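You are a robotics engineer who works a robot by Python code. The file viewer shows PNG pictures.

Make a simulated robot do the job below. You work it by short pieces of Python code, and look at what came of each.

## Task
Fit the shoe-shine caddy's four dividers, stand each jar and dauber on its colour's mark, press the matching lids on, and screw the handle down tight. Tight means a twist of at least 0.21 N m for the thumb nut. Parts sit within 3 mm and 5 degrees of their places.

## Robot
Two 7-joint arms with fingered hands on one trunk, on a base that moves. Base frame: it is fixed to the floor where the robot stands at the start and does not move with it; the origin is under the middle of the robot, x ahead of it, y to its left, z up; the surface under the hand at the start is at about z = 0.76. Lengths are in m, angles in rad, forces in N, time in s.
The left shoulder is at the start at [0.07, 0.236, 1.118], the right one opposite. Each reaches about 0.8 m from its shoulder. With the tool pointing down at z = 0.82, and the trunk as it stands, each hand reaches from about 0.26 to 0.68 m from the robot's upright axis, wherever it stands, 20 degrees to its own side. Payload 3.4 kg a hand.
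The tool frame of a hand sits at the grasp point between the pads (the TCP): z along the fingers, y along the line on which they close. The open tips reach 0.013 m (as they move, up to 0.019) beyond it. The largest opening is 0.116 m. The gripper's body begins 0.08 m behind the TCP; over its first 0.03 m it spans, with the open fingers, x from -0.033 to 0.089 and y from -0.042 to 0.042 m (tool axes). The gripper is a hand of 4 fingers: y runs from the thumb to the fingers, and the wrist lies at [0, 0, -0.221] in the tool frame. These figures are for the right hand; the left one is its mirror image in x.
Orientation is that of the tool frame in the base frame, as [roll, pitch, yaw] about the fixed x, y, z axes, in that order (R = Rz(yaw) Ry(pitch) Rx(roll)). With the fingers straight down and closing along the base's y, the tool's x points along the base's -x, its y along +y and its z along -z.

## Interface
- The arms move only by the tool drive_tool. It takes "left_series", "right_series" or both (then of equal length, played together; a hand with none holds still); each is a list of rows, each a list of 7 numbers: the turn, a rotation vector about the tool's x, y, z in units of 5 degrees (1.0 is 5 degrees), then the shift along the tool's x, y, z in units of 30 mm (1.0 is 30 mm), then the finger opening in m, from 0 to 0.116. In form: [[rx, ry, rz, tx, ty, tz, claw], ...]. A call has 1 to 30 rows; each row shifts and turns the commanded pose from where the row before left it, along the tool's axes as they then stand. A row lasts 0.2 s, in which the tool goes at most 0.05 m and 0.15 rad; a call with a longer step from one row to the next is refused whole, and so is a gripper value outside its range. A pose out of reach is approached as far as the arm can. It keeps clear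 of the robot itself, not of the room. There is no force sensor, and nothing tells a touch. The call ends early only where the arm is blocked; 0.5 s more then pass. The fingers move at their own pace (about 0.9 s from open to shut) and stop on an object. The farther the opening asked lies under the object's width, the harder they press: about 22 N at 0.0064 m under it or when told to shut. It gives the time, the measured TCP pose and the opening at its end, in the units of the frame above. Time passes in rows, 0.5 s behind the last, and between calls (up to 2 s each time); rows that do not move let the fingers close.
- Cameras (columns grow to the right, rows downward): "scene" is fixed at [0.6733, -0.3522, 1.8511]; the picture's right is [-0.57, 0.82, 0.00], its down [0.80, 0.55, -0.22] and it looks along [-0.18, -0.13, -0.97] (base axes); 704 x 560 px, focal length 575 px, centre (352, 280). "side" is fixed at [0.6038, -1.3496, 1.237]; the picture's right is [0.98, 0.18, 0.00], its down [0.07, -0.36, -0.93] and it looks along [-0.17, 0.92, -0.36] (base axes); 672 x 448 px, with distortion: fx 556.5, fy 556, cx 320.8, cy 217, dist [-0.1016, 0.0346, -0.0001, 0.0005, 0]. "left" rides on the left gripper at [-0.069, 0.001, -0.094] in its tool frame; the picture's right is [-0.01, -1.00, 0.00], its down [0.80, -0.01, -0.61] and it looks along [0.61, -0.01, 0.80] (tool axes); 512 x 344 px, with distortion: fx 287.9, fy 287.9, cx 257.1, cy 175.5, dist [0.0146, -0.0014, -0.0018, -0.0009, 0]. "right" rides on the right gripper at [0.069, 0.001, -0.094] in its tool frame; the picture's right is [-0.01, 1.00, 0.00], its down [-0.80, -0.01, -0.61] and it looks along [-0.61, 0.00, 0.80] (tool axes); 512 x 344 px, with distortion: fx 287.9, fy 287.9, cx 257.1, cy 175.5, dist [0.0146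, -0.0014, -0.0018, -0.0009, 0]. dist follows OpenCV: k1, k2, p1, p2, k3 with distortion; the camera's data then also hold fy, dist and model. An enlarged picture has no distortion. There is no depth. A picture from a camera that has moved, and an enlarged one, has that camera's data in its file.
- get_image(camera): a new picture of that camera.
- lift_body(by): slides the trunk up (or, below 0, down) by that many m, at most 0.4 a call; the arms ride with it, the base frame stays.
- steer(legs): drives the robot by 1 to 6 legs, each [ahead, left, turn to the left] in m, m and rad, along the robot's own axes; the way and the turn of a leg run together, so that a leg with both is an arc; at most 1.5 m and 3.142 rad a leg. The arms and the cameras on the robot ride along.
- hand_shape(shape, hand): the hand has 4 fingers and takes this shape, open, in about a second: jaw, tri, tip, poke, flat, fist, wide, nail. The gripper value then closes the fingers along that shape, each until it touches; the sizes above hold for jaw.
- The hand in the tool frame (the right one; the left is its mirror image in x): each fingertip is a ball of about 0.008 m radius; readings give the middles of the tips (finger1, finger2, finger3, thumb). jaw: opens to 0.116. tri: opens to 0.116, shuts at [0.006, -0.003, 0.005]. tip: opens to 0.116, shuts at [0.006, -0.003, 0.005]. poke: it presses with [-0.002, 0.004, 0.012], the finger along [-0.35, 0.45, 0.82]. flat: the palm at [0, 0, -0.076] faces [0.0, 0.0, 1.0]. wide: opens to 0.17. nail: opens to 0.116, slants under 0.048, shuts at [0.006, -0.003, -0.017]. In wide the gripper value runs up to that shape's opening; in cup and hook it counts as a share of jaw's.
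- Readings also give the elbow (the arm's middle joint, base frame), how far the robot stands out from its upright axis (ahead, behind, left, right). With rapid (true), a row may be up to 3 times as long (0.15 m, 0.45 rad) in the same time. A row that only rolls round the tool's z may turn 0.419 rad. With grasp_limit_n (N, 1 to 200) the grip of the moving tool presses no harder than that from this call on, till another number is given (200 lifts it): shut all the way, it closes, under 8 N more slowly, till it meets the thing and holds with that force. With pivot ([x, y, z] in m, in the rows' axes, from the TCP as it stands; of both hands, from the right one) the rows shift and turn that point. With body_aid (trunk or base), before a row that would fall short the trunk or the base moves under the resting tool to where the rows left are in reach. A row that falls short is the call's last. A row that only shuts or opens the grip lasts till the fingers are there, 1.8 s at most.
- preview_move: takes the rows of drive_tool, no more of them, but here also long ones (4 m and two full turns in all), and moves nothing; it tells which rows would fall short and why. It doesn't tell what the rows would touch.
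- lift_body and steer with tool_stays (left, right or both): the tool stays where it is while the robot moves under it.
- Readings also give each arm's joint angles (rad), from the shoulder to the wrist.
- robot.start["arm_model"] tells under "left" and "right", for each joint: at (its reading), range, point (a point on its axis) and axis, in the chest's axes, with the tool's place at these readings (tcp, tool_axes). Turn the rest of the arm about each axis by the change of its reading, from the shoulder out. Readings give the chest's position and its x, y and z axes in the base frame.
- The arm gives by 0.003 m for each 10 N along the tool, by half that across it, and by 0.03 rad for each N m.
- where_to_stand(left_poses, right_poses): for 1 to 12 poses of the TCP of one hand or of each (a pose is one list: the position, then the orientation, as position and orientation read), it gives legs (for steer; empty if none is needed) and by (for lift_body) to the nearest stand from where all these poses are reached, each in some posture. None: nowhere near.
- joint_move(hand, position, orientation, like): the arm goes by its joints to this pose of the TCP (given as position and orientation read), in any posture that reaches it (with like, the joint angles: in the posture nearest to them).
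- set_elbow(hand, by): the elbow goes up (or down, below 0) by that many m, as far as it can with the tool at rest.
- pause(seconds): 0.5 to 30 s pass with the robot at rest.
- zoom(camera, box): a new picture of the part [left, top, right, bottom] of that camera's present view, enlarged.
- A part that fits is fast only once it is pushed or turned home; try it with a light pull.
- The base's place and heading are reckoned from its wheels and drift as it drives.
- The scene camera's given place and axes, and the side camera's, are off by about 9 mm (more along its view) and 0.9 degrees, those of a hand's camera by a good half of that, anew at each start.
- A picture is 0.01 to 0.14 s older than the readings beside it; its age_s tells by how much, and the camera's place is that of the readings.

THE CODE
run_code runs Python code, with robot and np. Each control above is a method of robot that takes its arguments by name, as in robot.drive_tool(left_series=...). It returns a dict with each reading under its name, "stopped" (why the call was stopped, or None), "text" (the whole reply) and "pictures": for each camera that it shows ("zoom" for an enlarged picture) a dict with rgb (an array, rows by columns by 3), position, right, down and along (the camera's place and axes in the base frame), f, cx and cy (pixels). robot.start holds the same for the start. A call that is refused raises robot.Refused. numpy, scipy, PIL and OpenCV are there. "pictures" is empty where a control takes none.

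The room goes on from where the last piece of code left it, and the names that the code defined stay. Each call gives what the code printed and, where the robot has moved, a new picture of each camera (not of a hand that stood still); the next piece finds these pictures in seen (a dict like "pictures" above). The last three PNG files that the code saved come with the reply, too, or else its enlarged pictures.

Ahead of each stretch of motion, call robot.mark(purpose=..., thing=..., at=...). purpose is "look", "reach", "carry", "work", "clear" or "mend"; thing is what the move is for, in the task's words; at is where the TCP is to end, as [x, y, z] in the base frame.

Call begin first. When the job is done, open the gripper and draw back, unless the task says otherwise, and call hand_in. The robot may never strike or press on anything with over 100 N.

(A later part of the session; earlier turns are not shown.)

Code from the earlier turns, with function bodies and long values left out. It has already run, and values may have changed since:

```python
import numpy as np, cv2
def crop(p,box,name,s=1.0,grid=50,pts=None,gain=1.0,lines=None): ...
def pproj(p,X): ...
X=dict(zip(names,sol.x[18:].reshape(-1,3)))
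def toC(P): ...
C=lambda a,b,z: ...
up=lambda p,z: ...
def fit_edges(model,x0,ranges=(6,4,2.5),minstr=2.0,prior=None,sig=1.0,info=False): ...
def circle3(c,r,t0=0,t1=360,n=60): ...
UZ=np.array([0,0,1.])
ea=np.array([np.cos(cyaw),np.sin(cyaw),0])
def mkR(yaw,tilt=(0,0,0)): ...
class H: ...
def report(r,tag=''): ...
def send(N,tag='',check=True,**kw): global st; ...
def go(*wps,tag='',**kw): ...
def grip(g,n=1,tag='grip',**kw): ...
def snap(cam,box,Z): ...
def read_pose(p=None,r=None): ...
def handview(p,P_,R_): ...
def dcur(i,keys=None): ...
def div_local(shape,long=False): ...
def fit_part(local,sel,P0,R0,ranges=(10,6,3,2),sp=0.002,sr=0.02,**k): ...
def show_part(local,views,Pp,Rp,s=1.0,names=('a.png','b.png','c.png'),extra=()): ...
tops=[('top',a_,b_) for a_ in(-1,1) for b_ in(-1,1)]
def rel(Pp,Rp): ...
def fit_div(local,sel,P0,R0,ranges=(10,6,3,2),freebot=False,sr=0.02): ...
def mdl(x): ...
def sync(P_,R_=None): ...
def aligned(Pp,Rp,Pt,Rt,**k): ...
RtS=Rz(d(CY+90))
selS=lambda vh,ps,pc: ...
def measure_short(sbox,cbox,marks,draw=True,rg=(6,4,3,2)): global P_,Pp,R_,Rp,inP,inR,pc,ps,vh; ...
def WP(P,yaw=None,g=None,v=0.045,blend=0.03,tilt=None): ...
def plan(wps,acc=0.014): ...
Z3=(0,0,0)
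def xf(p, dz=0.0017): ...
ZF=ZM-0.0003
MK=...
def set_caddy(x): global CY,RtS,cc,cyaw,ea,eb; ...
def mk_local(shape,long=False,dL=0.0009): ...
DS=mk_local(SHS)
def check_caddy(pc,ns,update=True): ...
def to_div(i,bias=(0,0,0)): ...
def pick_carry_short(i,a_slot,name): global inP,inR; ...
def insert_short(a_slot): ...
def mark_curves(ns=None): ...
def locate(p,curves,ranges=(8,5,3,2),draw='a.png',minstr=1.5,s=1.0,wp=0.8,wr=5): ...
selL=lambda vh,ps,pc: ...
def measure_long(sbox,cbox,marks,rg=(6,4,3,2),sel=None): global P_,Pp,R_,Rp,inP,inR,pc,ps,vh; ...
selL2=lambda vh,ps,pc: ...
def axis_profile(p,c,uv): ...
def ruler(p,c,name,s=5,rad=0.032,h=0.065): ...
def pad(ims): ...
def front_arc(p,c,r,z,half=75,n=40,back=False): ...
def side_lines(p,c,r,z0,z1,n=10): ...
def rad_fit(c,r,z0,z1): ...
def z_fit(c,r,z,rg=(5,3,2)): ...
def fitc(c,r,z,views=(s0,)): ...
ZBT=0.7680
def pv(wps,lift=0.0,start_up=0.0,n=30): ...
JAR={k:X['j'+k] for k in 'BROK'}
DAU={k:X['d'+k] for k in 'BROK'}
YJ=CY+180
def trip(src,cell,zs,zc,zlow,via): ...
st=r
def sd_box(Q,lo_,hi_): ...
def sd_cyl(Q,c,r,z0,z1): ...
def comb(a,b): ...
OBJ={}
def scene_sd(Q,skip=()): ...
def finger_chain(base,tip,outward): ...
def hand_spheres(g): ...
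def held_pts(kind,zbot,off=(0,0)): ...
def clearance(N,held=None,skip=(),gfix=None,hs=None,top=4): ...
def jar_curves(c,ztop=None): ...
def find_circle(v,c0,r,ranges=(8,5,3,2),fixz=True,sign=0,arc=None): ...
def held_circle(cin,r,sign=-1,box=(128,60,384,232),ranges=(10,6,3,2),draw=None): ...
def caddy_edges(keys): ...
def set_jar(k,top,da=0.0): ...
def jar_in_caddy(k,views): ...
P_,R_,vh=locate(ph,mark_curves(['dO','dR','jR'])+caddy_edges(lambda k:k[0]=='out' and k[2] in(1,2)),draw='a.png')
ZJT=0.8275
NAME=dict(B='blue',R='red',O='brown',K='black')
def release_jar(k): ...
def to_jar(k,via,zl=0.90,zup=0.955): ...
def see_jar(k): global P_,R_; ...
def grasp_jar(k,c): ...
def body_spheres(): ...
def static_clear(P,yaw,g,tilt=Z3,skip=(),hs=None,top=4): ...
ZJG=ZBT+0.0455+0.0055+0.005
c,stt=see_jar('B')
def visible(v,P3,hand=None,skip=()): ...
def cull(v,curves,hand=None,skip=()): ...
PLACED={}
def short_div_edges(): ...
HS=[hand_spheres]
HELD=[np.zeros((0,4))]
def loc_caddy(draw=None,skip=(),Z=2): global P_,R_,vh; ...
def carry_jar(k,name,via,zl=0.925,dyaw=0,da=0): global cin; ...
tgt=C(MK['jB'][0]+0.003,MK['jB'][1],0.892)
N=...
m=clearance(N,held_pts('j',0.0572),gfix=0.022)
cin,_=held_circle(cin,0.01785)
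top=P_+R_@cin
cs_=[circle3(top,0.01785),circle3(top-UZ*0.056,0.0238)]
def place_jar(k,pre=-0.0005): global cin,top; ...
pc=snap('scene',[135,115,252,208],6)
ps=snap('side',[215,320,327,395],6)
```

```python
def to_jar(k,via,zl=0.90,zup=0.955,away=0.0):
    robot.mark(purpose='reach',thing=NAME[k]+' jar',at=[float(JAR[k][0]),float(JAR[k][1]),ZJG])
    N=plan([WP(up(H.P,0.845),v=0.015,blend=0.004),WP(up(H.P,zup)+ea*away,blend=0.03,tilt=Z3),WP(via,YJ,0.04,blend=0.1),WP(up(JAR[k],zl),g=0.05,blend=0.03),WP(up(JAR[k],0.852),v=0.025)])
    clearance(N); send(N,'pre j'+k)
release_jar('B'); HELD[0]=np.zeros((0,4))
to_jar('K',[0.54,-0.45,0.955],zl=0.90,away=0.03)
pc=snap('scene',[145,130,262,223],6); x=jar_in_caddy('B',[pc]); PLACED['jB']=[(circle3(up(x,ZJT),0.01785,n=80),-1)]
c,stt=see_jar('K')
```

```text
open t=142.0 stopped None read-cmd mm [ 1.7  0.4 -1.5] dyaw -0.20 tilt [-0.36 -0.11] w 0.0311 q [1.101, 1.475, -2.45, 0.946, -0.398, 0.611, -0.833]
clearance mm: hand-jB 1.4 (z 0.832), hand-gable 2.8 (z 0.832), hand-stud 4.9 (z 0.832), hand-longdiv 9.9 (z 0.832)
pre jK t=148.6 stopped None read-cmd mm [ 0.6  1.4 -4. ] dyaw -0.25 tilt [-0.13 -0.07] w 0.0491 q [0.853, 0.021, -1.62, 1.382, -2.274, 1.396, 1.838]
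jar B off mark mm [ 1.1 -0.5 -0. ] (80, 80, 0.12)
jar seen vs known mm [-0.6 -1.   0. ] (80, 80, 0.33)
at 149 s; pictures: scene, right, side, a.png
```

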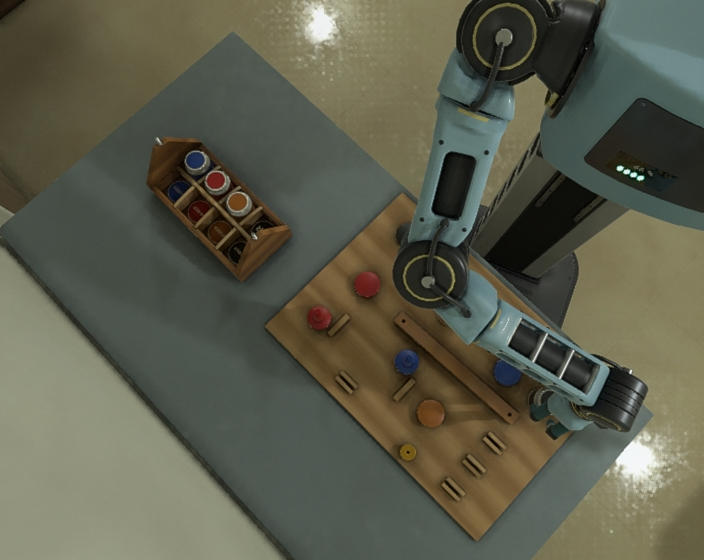

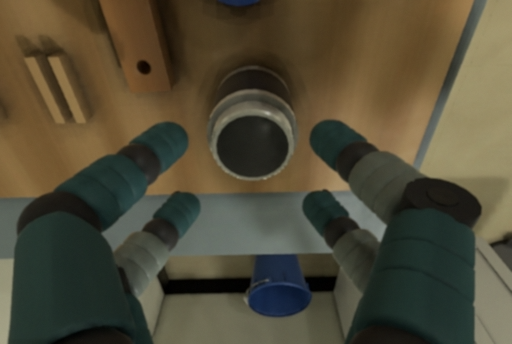

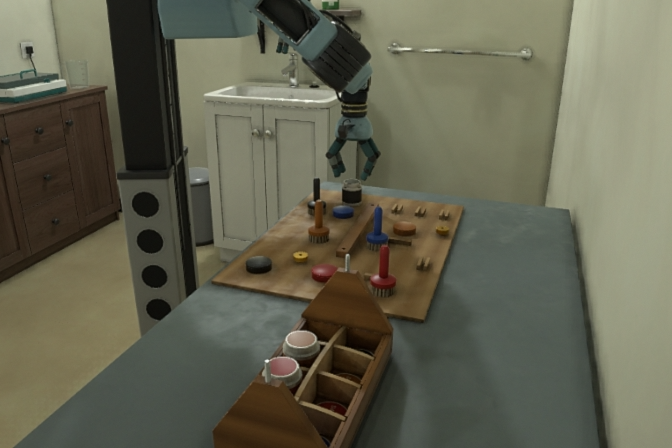

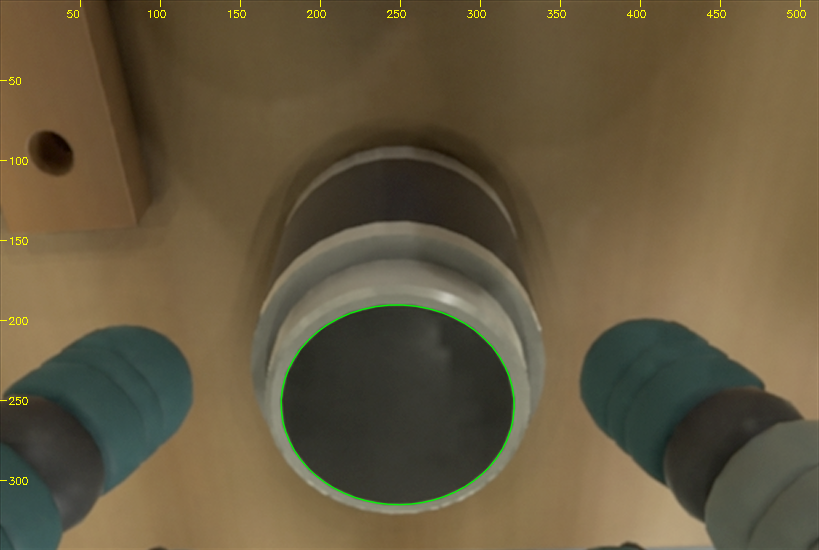

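```python
ZJG=ZBT+0.0455+0.006+0.005
grasp_jar('K',c)
carry_jar('K','black jar',[0.52,-0.42,0.97],0.915,-3.5,-0.004)
loc_caddy(draw='a.png'); cin,_=held_circle(cin,0.01785); top=P_+R_@cin; print('jar top',toC(top))
ps=snap('side',[270,260,382,335],6); pc=snap('scene',[195,170,312,263],6)
cs_=[circle3(top,0.01785),circle3(top-UZ*0.056,0.0238)]
crop(ps,[0,0,680,450],'b.png',s=1.4,gain=1.5,lines=[pproj(ps,c) for c in cs_]); crop(pc,[0,0,700,560],'c.png',s=1.4,gain=1.5,lines=[pproj(pc,c) for c in cs_])
```

```text
clearance mm: hand-jK 5.2 (z 0.825), hand-handle 34.1 (z 0.825), hand-top 43.8 (z 0.825), hand-lB 48.4 (z 0.825)
down t=149.6 stopped None read-cmd mm [-0.3  0.9  0.6] dyaw -0.25 tilt [-0.13 -0.07] w 0.0466 q [0.82, 0.007, -1.644, 1.318, -2.295, 1.342, 1.82]
in tool mm [-0.5 -1.   1.2] (80, 80, 0.13)
close t=151.0 stopped None read-cmd mm [-0.4  0.8  0.8] dyaw -0.25 tilt [-0.13 -0.07] w 0.0203 q [0.82, 0.009, -1.644, 1.319, -2.295, 1.342, 1.822]
[[0.0183, 0.0191, 0.0043], [-0.0191, 0.0209, 0.0049], [-0.0194, -0.0195, 0.0031], [0.0194, -0.0161, 0.0051]]
lift t=152.2 stopped None read-cmd mm [-0.2  0.6  0.5] dyaw -0.25 tilt [-0.13 -0.07] w 0.0194 q [0.846, 0.031, -1.625, 1.393, -2.279, 1.391, 1.841]
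in tool mm [-1.   0.7  1.6] (80, 80, 0.14)
clearance mm: hand-gable 9.8 (z 0.892), held-gable 11.7 (z 0.918), hand-stud 12.2 (z 0.895), held-jO 13.4 (z 0.892)
carry t=158.0 stopped None read-cmd mm [-0.6 -0.6  2.3] dyaw -0.13 tilt [-0.44 -0.1 ] w 0.0186 q [0.887, 1.826, -1.751, 1.843, -1.651, 0.714, 0.49]
locate (350, 352, 0.36) vs read mm [-0.5  0.5 -0.3] | true-cmd mm [-1.1 -0.6  2. ] dyaw -0.14 tilt [-0.41 -0.14]
in tool mm [-0.9  0.2  1.7] (80, 80, 0.45)
jar top [ 0.0861 -0.0311  0.8922]
at 158 s; pictures: scene, right, side, a.png, b.png, c.png
```

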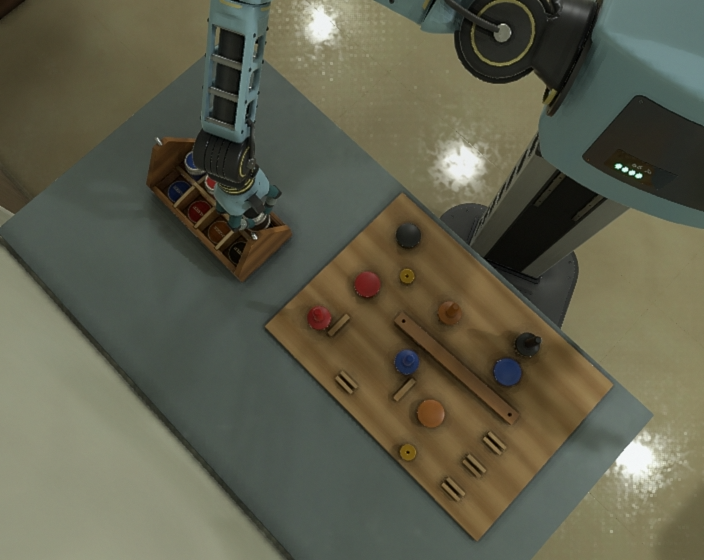

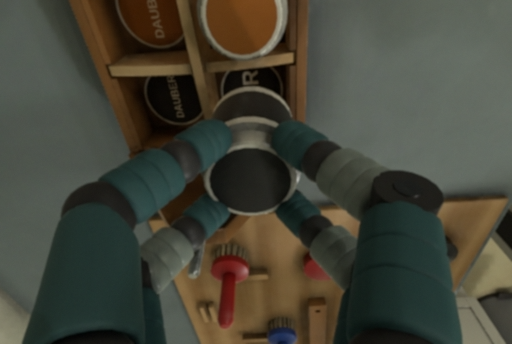

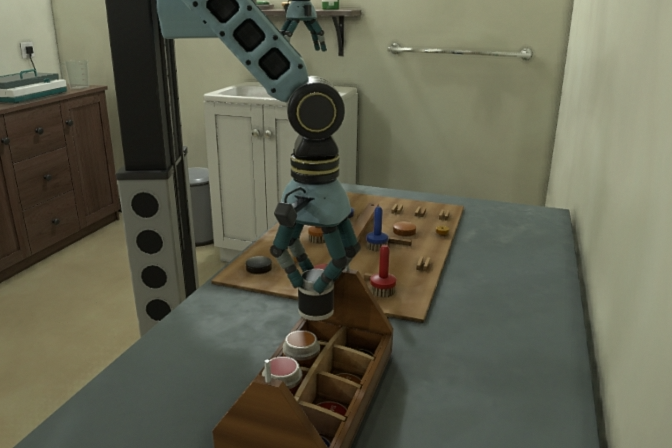

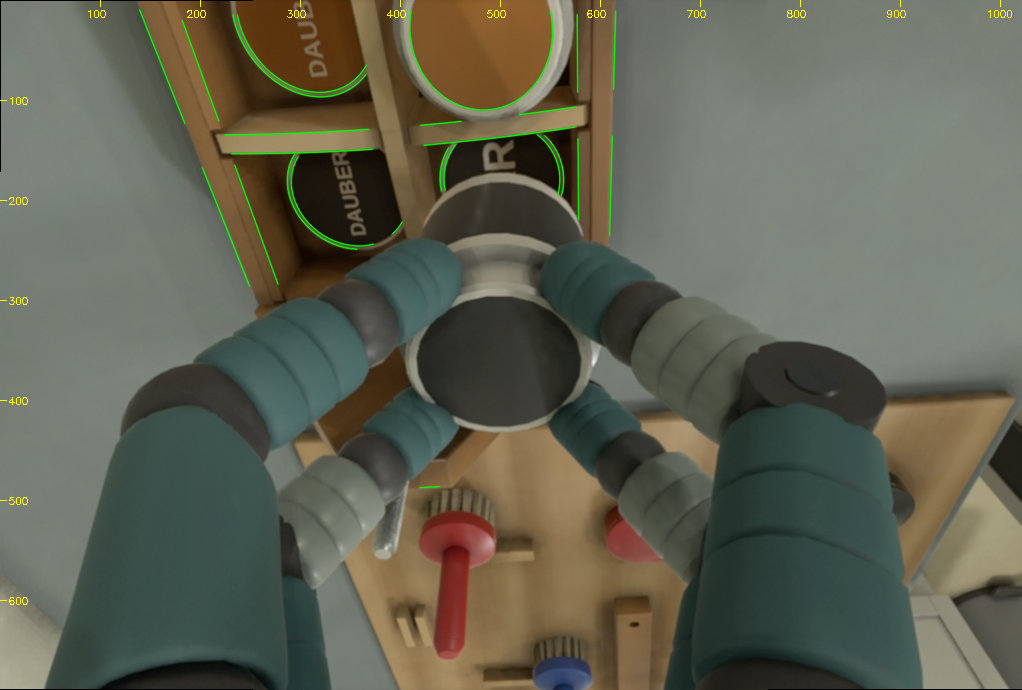

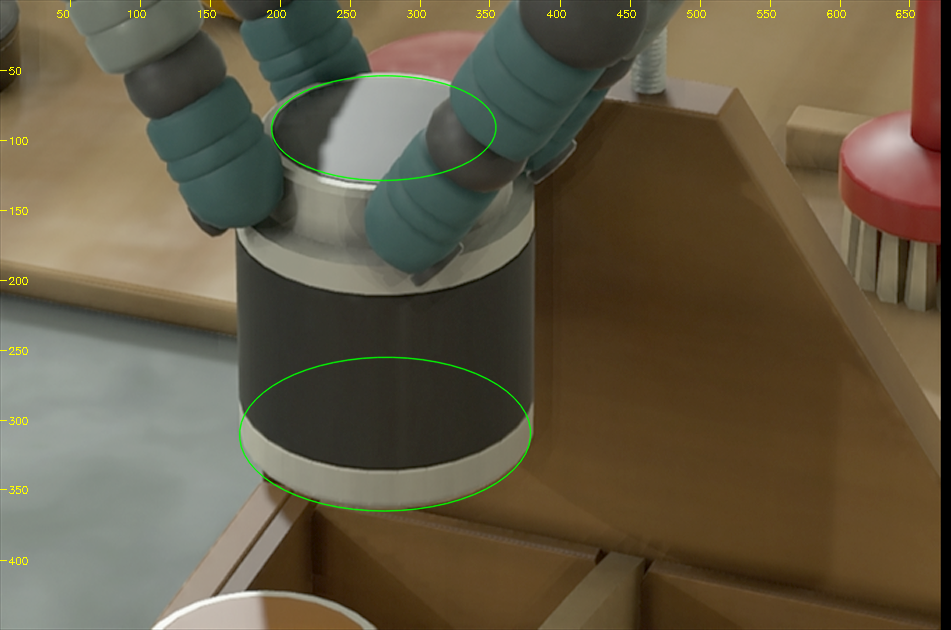

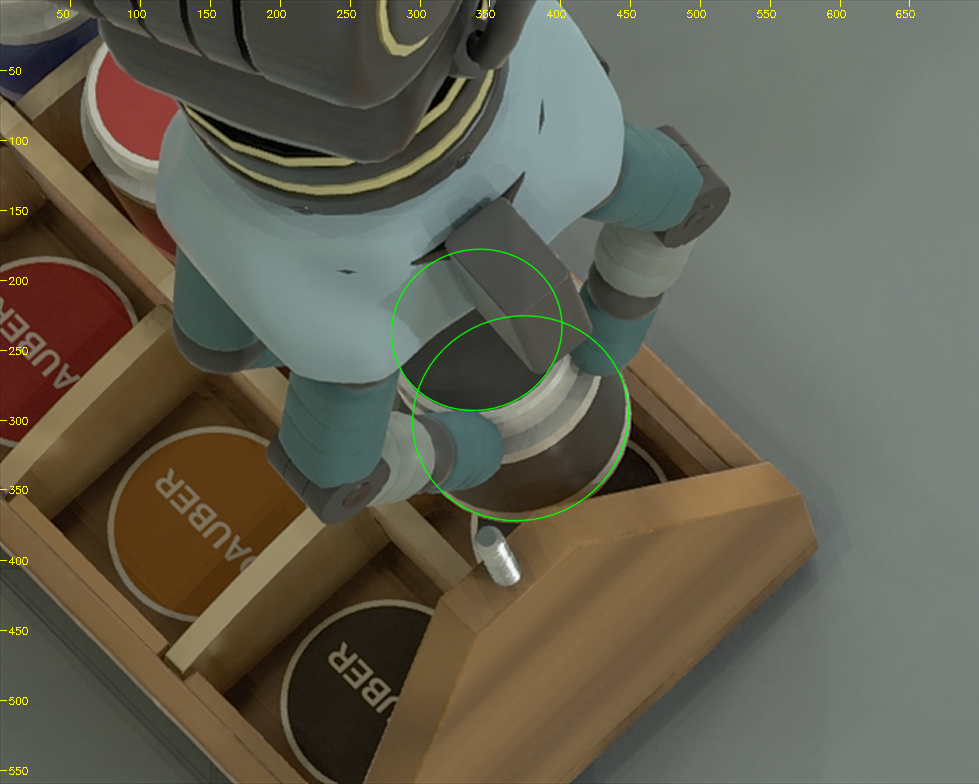

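```python
place_jar('K',pre=-0.0013)
```

```text
clearance mm: held-shortdiv 2.0 (z 0.860), held-wall 3.2 (z 0.854), held-longdiv 3.3 (z 0.860), held-endliner 5.0 (z 0.854)
lower t=159.6 stopped None read-cmd mm [-0.6  0.5 -0.3] dyaw -0.08 tilt [-0.34  0.05] w 0.0186 q [0.815, 1.637, -1.826, 1.672, -1.655, 0.564, 0.527]
locate (249, 257, 0.3) vs read mm [-0.5  0.4 -0.3] | true-cmd mm [-0.6  0.7 -0.2] dyaw -0.11 tilt [-0.3   0.01]
in tool mm [-0.9  0.2  1.7] (80, 80, 0.44)
jar top [ 0.0893 -0.0307  0.8313]
set t=160.6 stopped None read-cmd mm [-0.1  0.7 -0.1] dyaw 0.04 tilt [-0.34  0.05] w 0.0186 q [0.812, 1.623, -1.826, 1.66, -1.656, 0.559, 0.531]
locate (238, 250, 0.27) vs read mm [0.2 0.5 0.2] | true-cmd mm [-0.1  1.2  0.7] dyaw 0.01 tilt [-0.4  -0.01]
in tool mm [-1.   0.2  1.7] (80, 80, 0.42)
jar top [ 0.0906 -0.0296  0.8279]
at 161 s; pictures: scene, right, side, a.png
```

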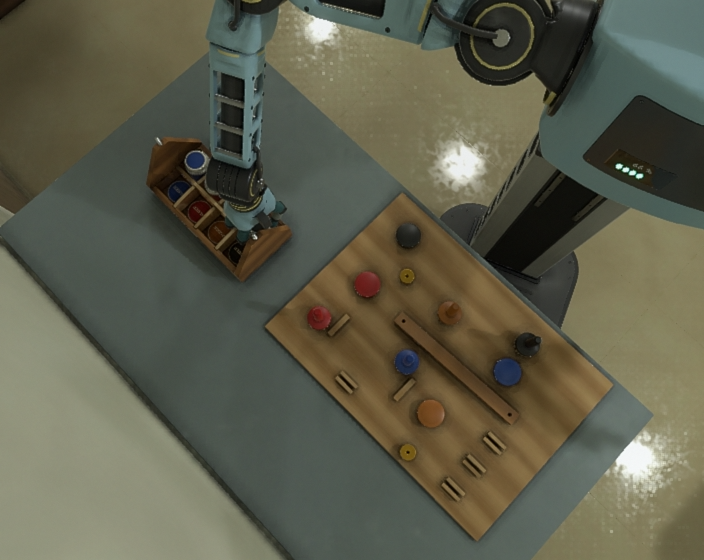

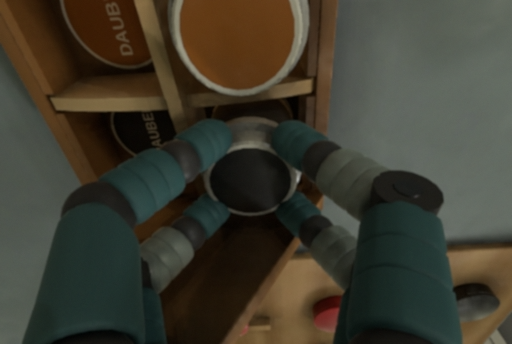

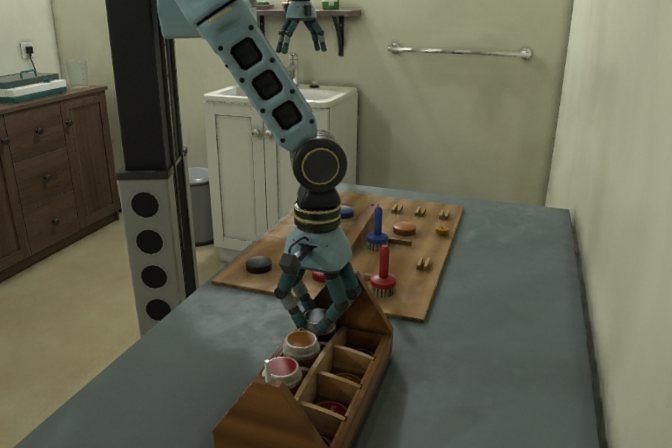

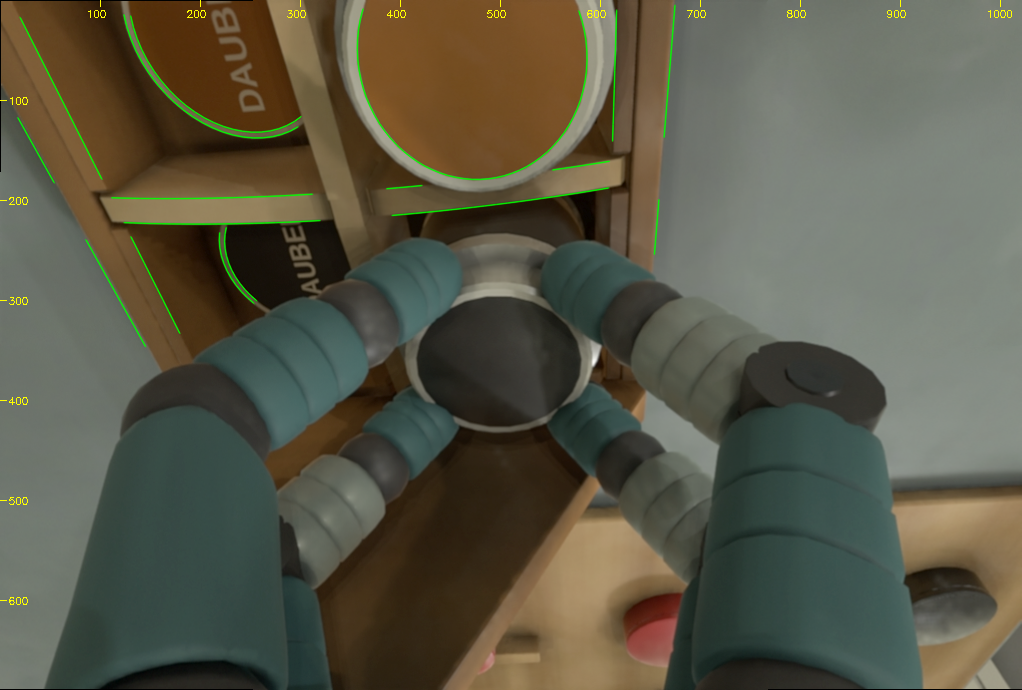

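```python
release_jar('K'); HELD[0]=np.zeros((0,4))
robot.mark(purpose='reach',thing='red dauber',at=[float(DAU['R'][0]),float(DAU['R'][1]),0.84])
N=plan([WP(up(H.P,0.845),v=0.015,blend=0.004),WP(up(H.P,0.955)-ea*0.012,blend=0.025,tilt=Z3),WP(C(0.16,-0.02,0.955),YJ,0.06,blend=0.05),WP(up(DAU['R'],0.925),g=0.116)])
clearance(N); send(N,'over dR')
r=robot.hand_shape(shape='tri',hand='right'); st=r; report(r,'tri'); print(r['right_fingertips'])
pc=snap('scene',[175,165,292,258],6); x=jar_in_caddy('K',[pc])
ph=snap('right',[0,0,512,344],2); ps=snap('side',[320,150,470,270],4)
crop(ph,[0,0,1024,690],'a.png',gain=1.3,grid=100); crop(ps,[0,0,680,490],'b.png',s=1.5,gain=1.4)
```

```text
open t=161.9 stopped None read-cmd mm [-0.3  0.2 -0.4] dyaw 0.04 tilt [-0.34  0.05] w 0.0319 q [0.812, 1.623, -1.827, 1.658, -1.653, 0.559, 0.529]
clearance mm: hand-jK 1.0 (z 0.833), hand-gable 3.5 (z 0.833), hand-stud 5.9 (z 0.833), hand-longdiv 10.3 (z 0.833)
over dR t=165.6 stopped None read-cmd mm [ 1.3 -1.4 -2.7] dyaw -0.37 tilt [-0.23  0.01] w 0.1161 q [0.906, 1.44, -1.459, 2.032, -1.916, 1.129, 1.063]
tri t=166.5 stopped None read-cmd mm [ 1.3 -1.4 -2.7] dyaw -0.37 tilt [-0.29  0.02] w 0.1161 q [0.906, 1.44, -1.459, 2.032, -1.916, 1.129, 1.063]
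[[0.0193, 0.0659, 0.0037], [-0.0196, 0.0655, 0.0056], [-0.0193, -0.0663, 0.0047], [0.0195, -0.0661, 0.0049]]
jar K off mark mm [-0.   0.1 -0. ] (47, 80, 0.14)
at 167 s; pictures: scene, right, side, a.png, b.png
```

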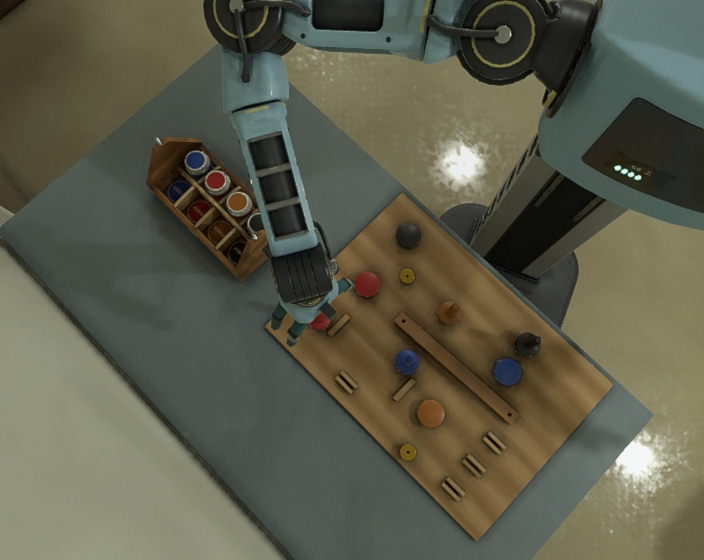

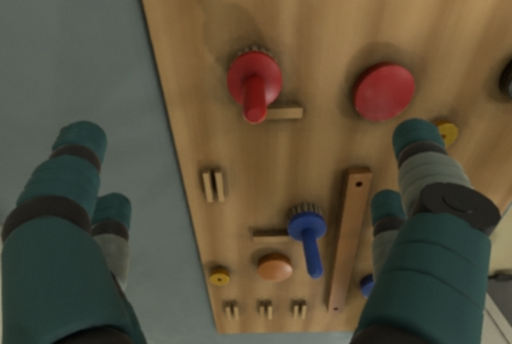

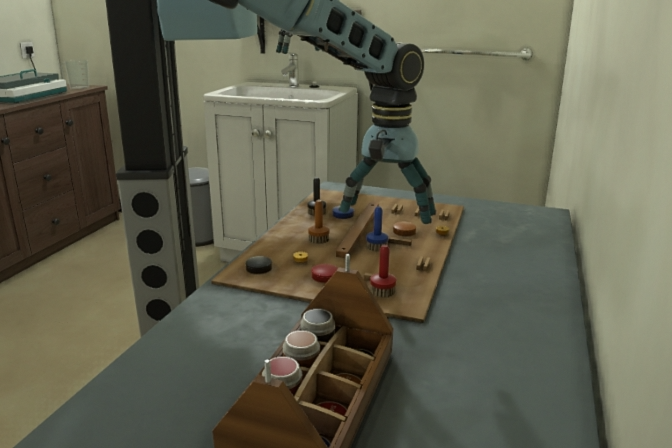

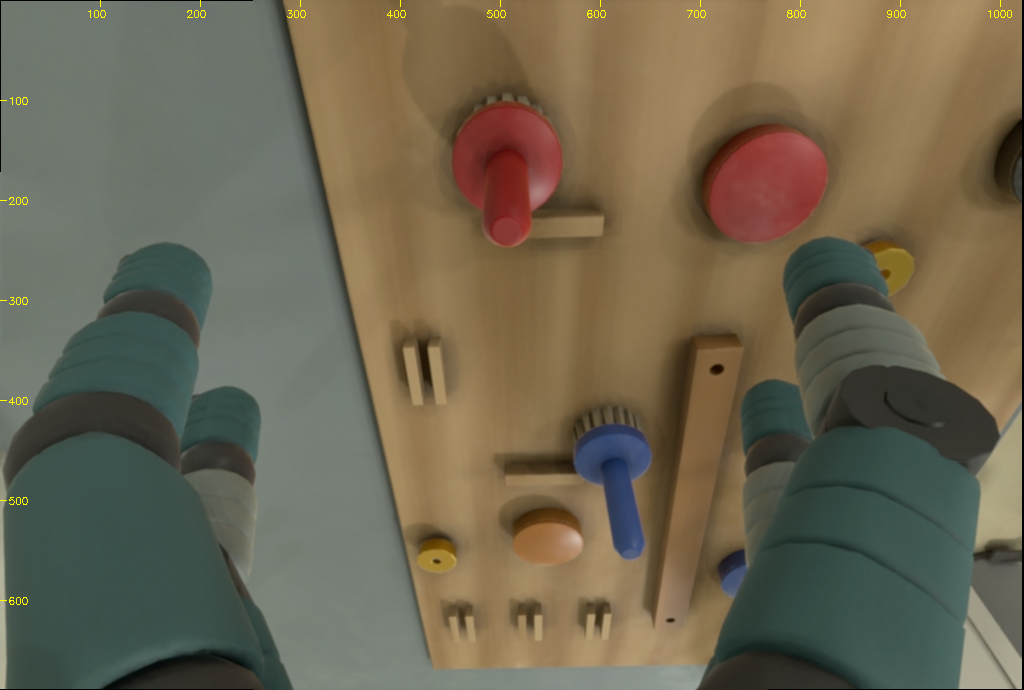

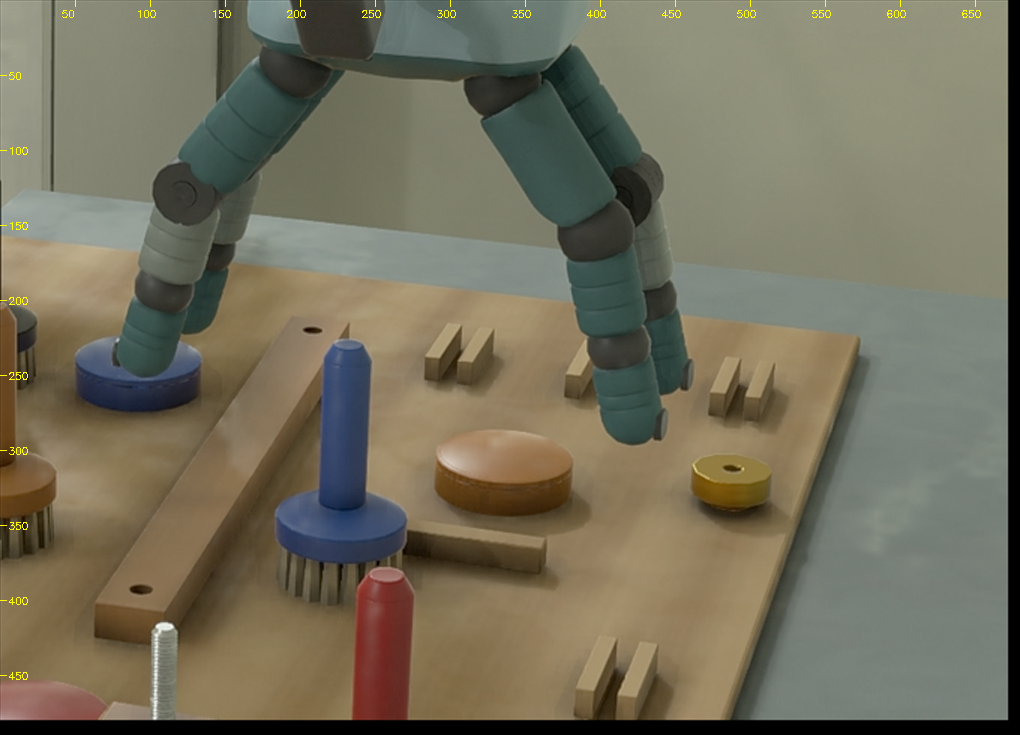

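```python
PLACED['jK']=[(circle3(up(x,ZJT),0.01785,n=80),-1)]; OBJ['jK']=up(x,ZF)
P_,R_,vh=locate(ph,[circle3(X['dB'],0.0044),circle3(X['h1'],0.0036),circle3(X['nut2'],0.0031),circle3(X['h2'],0.0036),circle3(X['dR'],0.0044)],draw=None); sync(P_)
r=go(WP(up(DAU['R'],0.882),g=0.034,v=0.02),tag='pre dR'); print(r['right_fingertips'])
ph=snap('right',[0,0,512,344],2); ps=snap('side',[320,180,470,300],4)
crop(ph,[0,0,1024,690],'a.png',gain=1.3,grid=100); crop(ps,[0,0,680,490],'b.png',s=1.5,gain=1.4)
```

```text
locate (298, 300, 0.56) vs read mm [0.1 0.4 0.4] | true-cmd mm [ 1.6 -1.2 -2. ] dyaw -0.37 tilt [-0.27 -0.04]
pre dR t=167.7 stopped None read-cmd mm [0.  0.8 0.3] dyaw 0.09 tilt [-0.31  0.21] w 0.0623 q [0.887, 1.358, -1.548, 1.932, -1.977, 1.035, 1.075]
[[0.0186, 0.0373, 0.0056], [-0.0195, 0.0403, 0.0047], [-0.0185, -0.0414, 0.0048], [0.0188, -0.0382, 0.0044]]
at 168 s; pictures: scene, right, side, a.png, b.png
```

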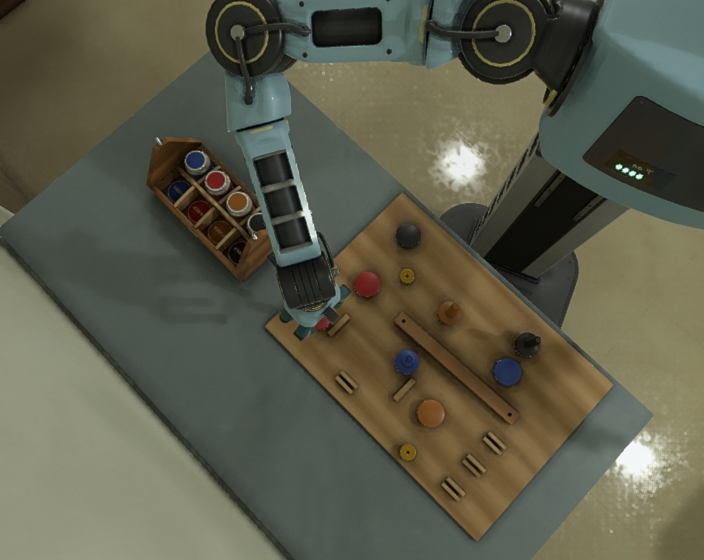

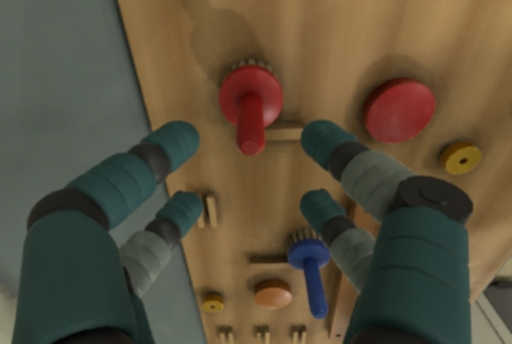

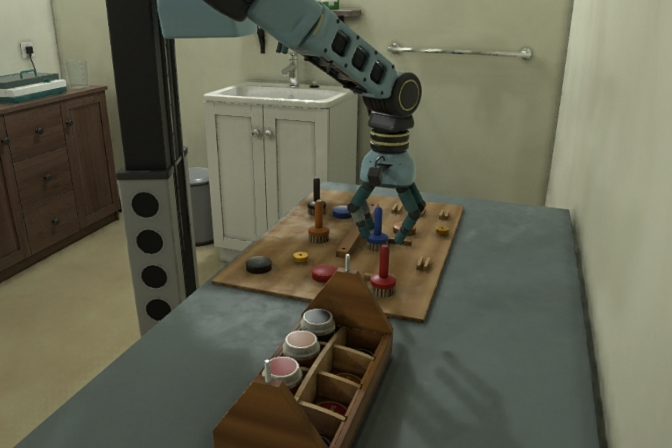

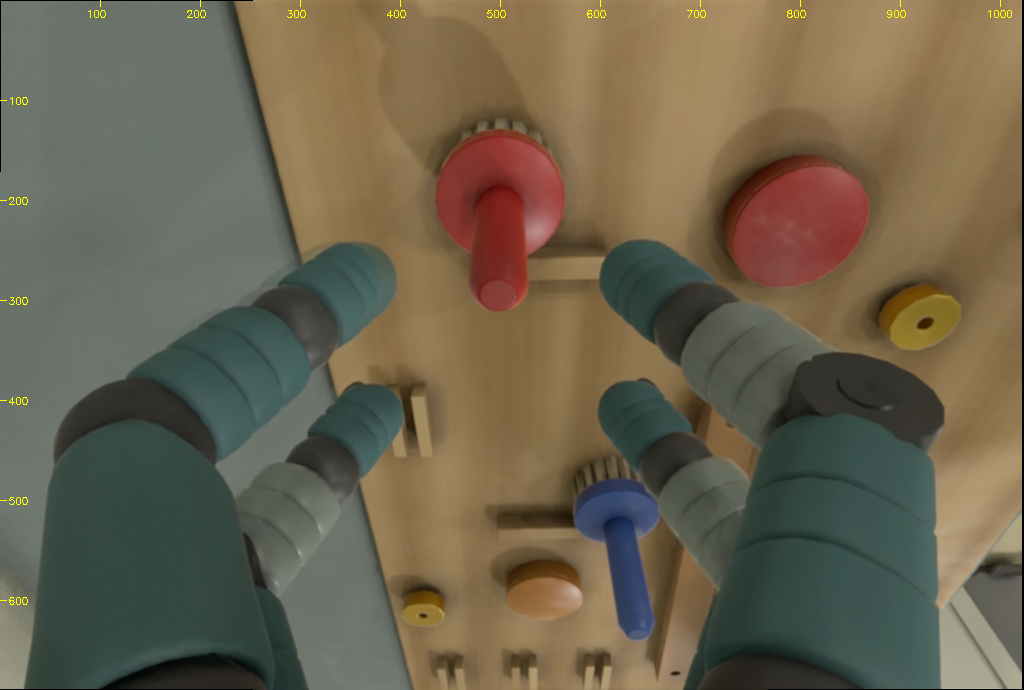

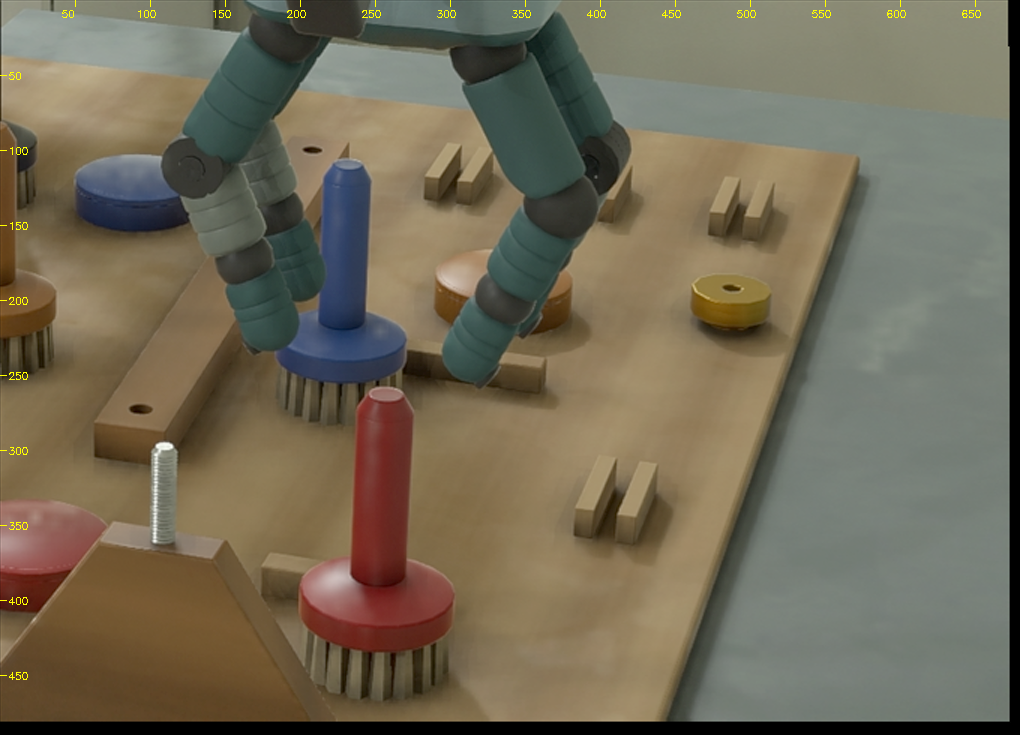

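```python
r=robot.get_image(camera='right'); print(r['text'][:600]); 
r=robot.preview_move(right_series=[[0,0,0,0,0,0,0.034]]); print(r['text'])
ph=snap('right',[0,0,512,344],2)
crop(ph,[0,0,1024,690],'a.png',gain=1.3,grid=100)
```

```text
taken
every row is in reach
right fingertips at the last pose, as now bent (base frame): [[0.526, -0.521, 0.878], [0.53, -0.483, 0.878], [0.59, -0.494, 0.878], [0.58, -0.531, 0.878]]
at 168 s; pictures: scene, side, a.png
```

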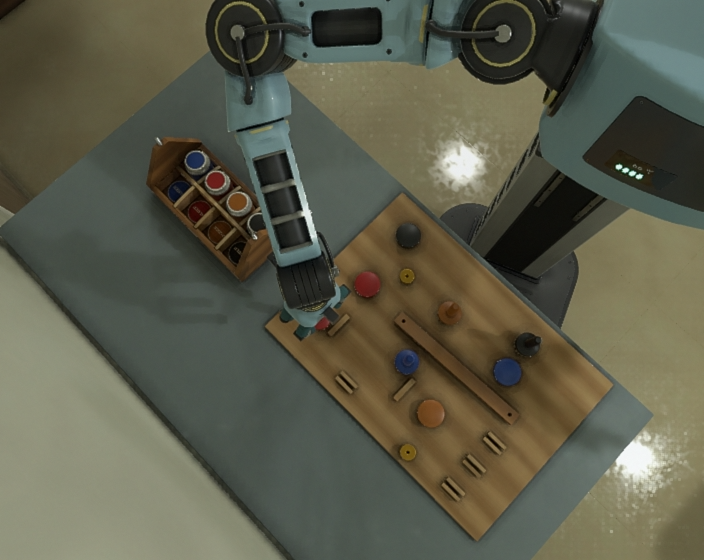

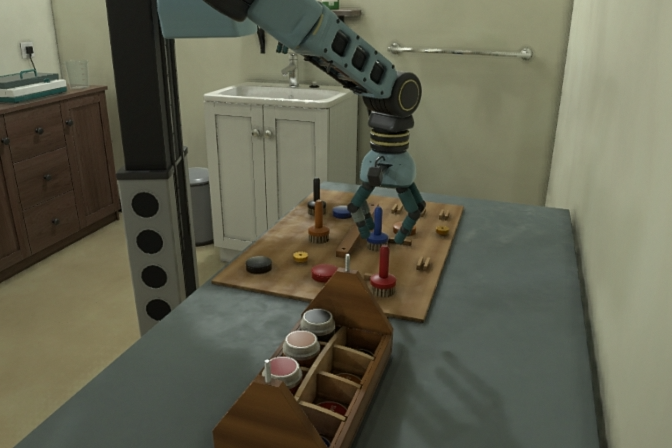

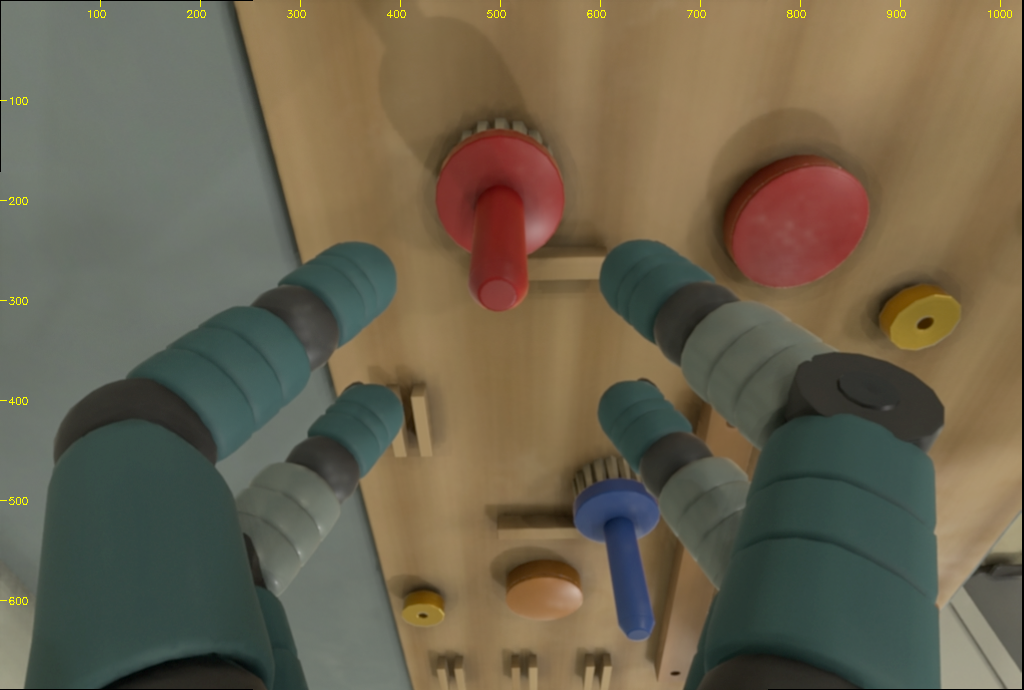

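```python
r=robot.preview_move(right_series=[[0,0,0,0,0,0,0.034]])
def see_dauber(k,v,c0,rg=(10,6,3,2)):
    """axis of an upright dauber from its top disc, stem sides and head rim"""
    def mdl(x):
        c=np.array([x[0],x[1],c0[2]]); out=[(v,circle3(c,0.0044,n=30))]+[(v,l) for l in side_lines(v,c,0.008,c0[2]-0.04,c0[2]-0.007,20)]
        return out+[(v,front_arc(v,c,0.0216,c0[2]-0.0617,100,60))]
    x,stt=fit_edges(mdl,c0[:2],rg); return np.r_[x,c0[2]],stt,[pproj(v,c) for _,c in mdl(x)]
P_,R_=read_pose(ph); v=handview(ph,P_,R_); c,stt,Ls=see_dauber('R',v,DAU['R']); print((c-DAU['R'])*1000,stt); sync(P_)
ZDG=0.845; xt=mkR(H.yaw)[:,0]
N=plan([WP(up(c,0.872)-xt*0.019,g=0.031,v=0.015,blend=0.004),WP(up(c,ZDG)-xt*0.019,g=0.03,v=0.012)]); clearance(N); r=send(N,'down'); print(r['right_fingertips'])
ph=snap('right',[128,0,384,230],2); P_,R_=read_pose(ph); v=handview(ph,P_,R_); c2,stt,Ls=see_dauber('R',v,c); print('top in tool',R_.T@(c2-P_)*1000,stt)
crop(v,[0,0,512,460],'a.png',s=1.8,gain=1.3,lines=Ls)
```

```text
[ 0.7464 -0.1274  0.    ] (124, 130, 0.67)
clearance mm: hand-dR 6.2 (z 0.845), hand-top 64.0 (z 0.845), hand-lR 80.7 (z 0.845), hand-stud 89.8 (z 0.845)
down t=169.5 stopped None read-cmd mm [-1.5 -0.7  1.1] dyaw 0.03 tilt [-0.37  0.22] w 0.029 q [0.836, 1.236, -1.564, 1.826, -2.033, 0.991, 1.119]
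[[0.0185, 0.0228, 0.0052], [-0.0189, 0.0228, 0.0039], [-0.0183, -0.0228, 0.005], [0.0195, -0.0236, 0.0055]]
top in tool [17.7405 -0.6941 -6.6091] (126, 130, 0.83)
at 169 s; pictures: scene, right, side, a.png
```

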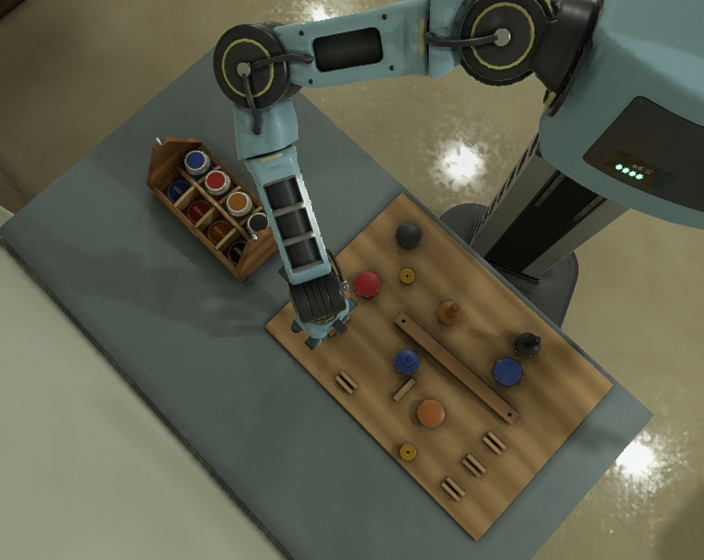

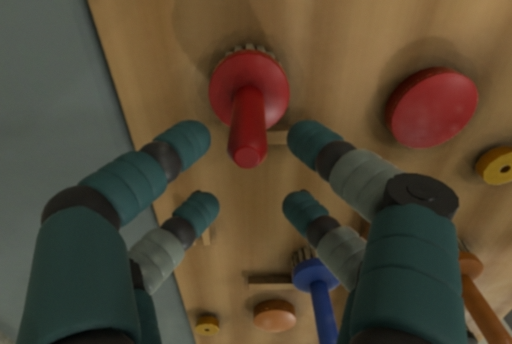

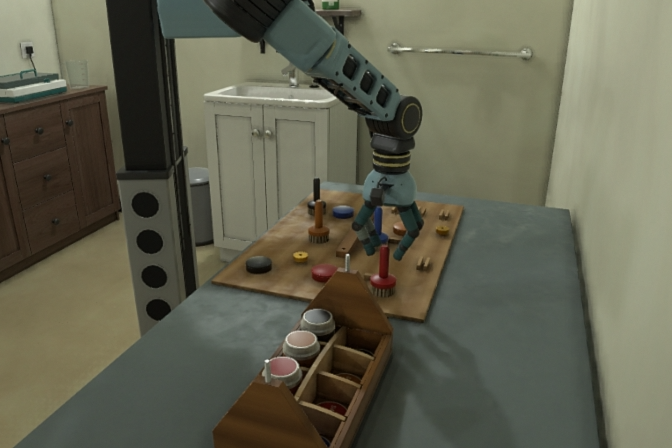

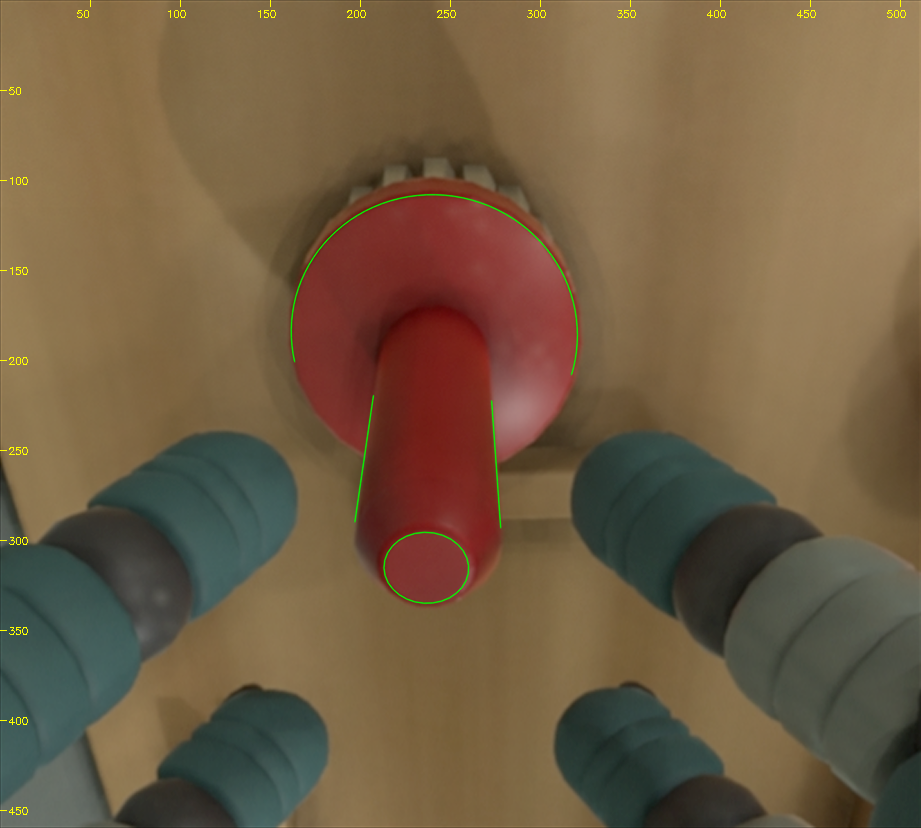

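```python
r=grip(0.0,tag='close',grasp_limit_n=12); print(r['right_fingertips'])
ph=snap('right',[128,0,384,230],2); P_,R_=read_pose(ph); v=handview(ph,P_,R_); c3,stt,Ls=see_dauber('R',v,c2); print('top in tool',R_.T@(c3-P_)*1000,stt)
crop(v,[0,0,512,460],'a.png',s=1.8,gain=1.3,lines=Ls)
ps=snap('side',[328,222,440,297],6); crop(ps,[0,0,680,450],'b.png',s=1.4,gain=1.4)
```

```text
close t=170.9 stopped None read-cmd mm [-1.5 -0.7  1.4] dyaw 0.03 tilt [-0.26  0.2 ] w 0.0092 q [0.836, 1.236, -1.564, 1.827, -2.035, 0.991, 1.121]
[[0.0194, 0.0163, 0.0047], [-0.0191, 0.0089, 0.0052], [-0.0187, -0.0059, 0.0052], [0.0189, -0.0153, 0.0052]]
top in tool [17.4772  0.3052 -6.3661] (122, 130, 0.59)
at 171 s; pictures: scene, right, side, a.png, b.png
```

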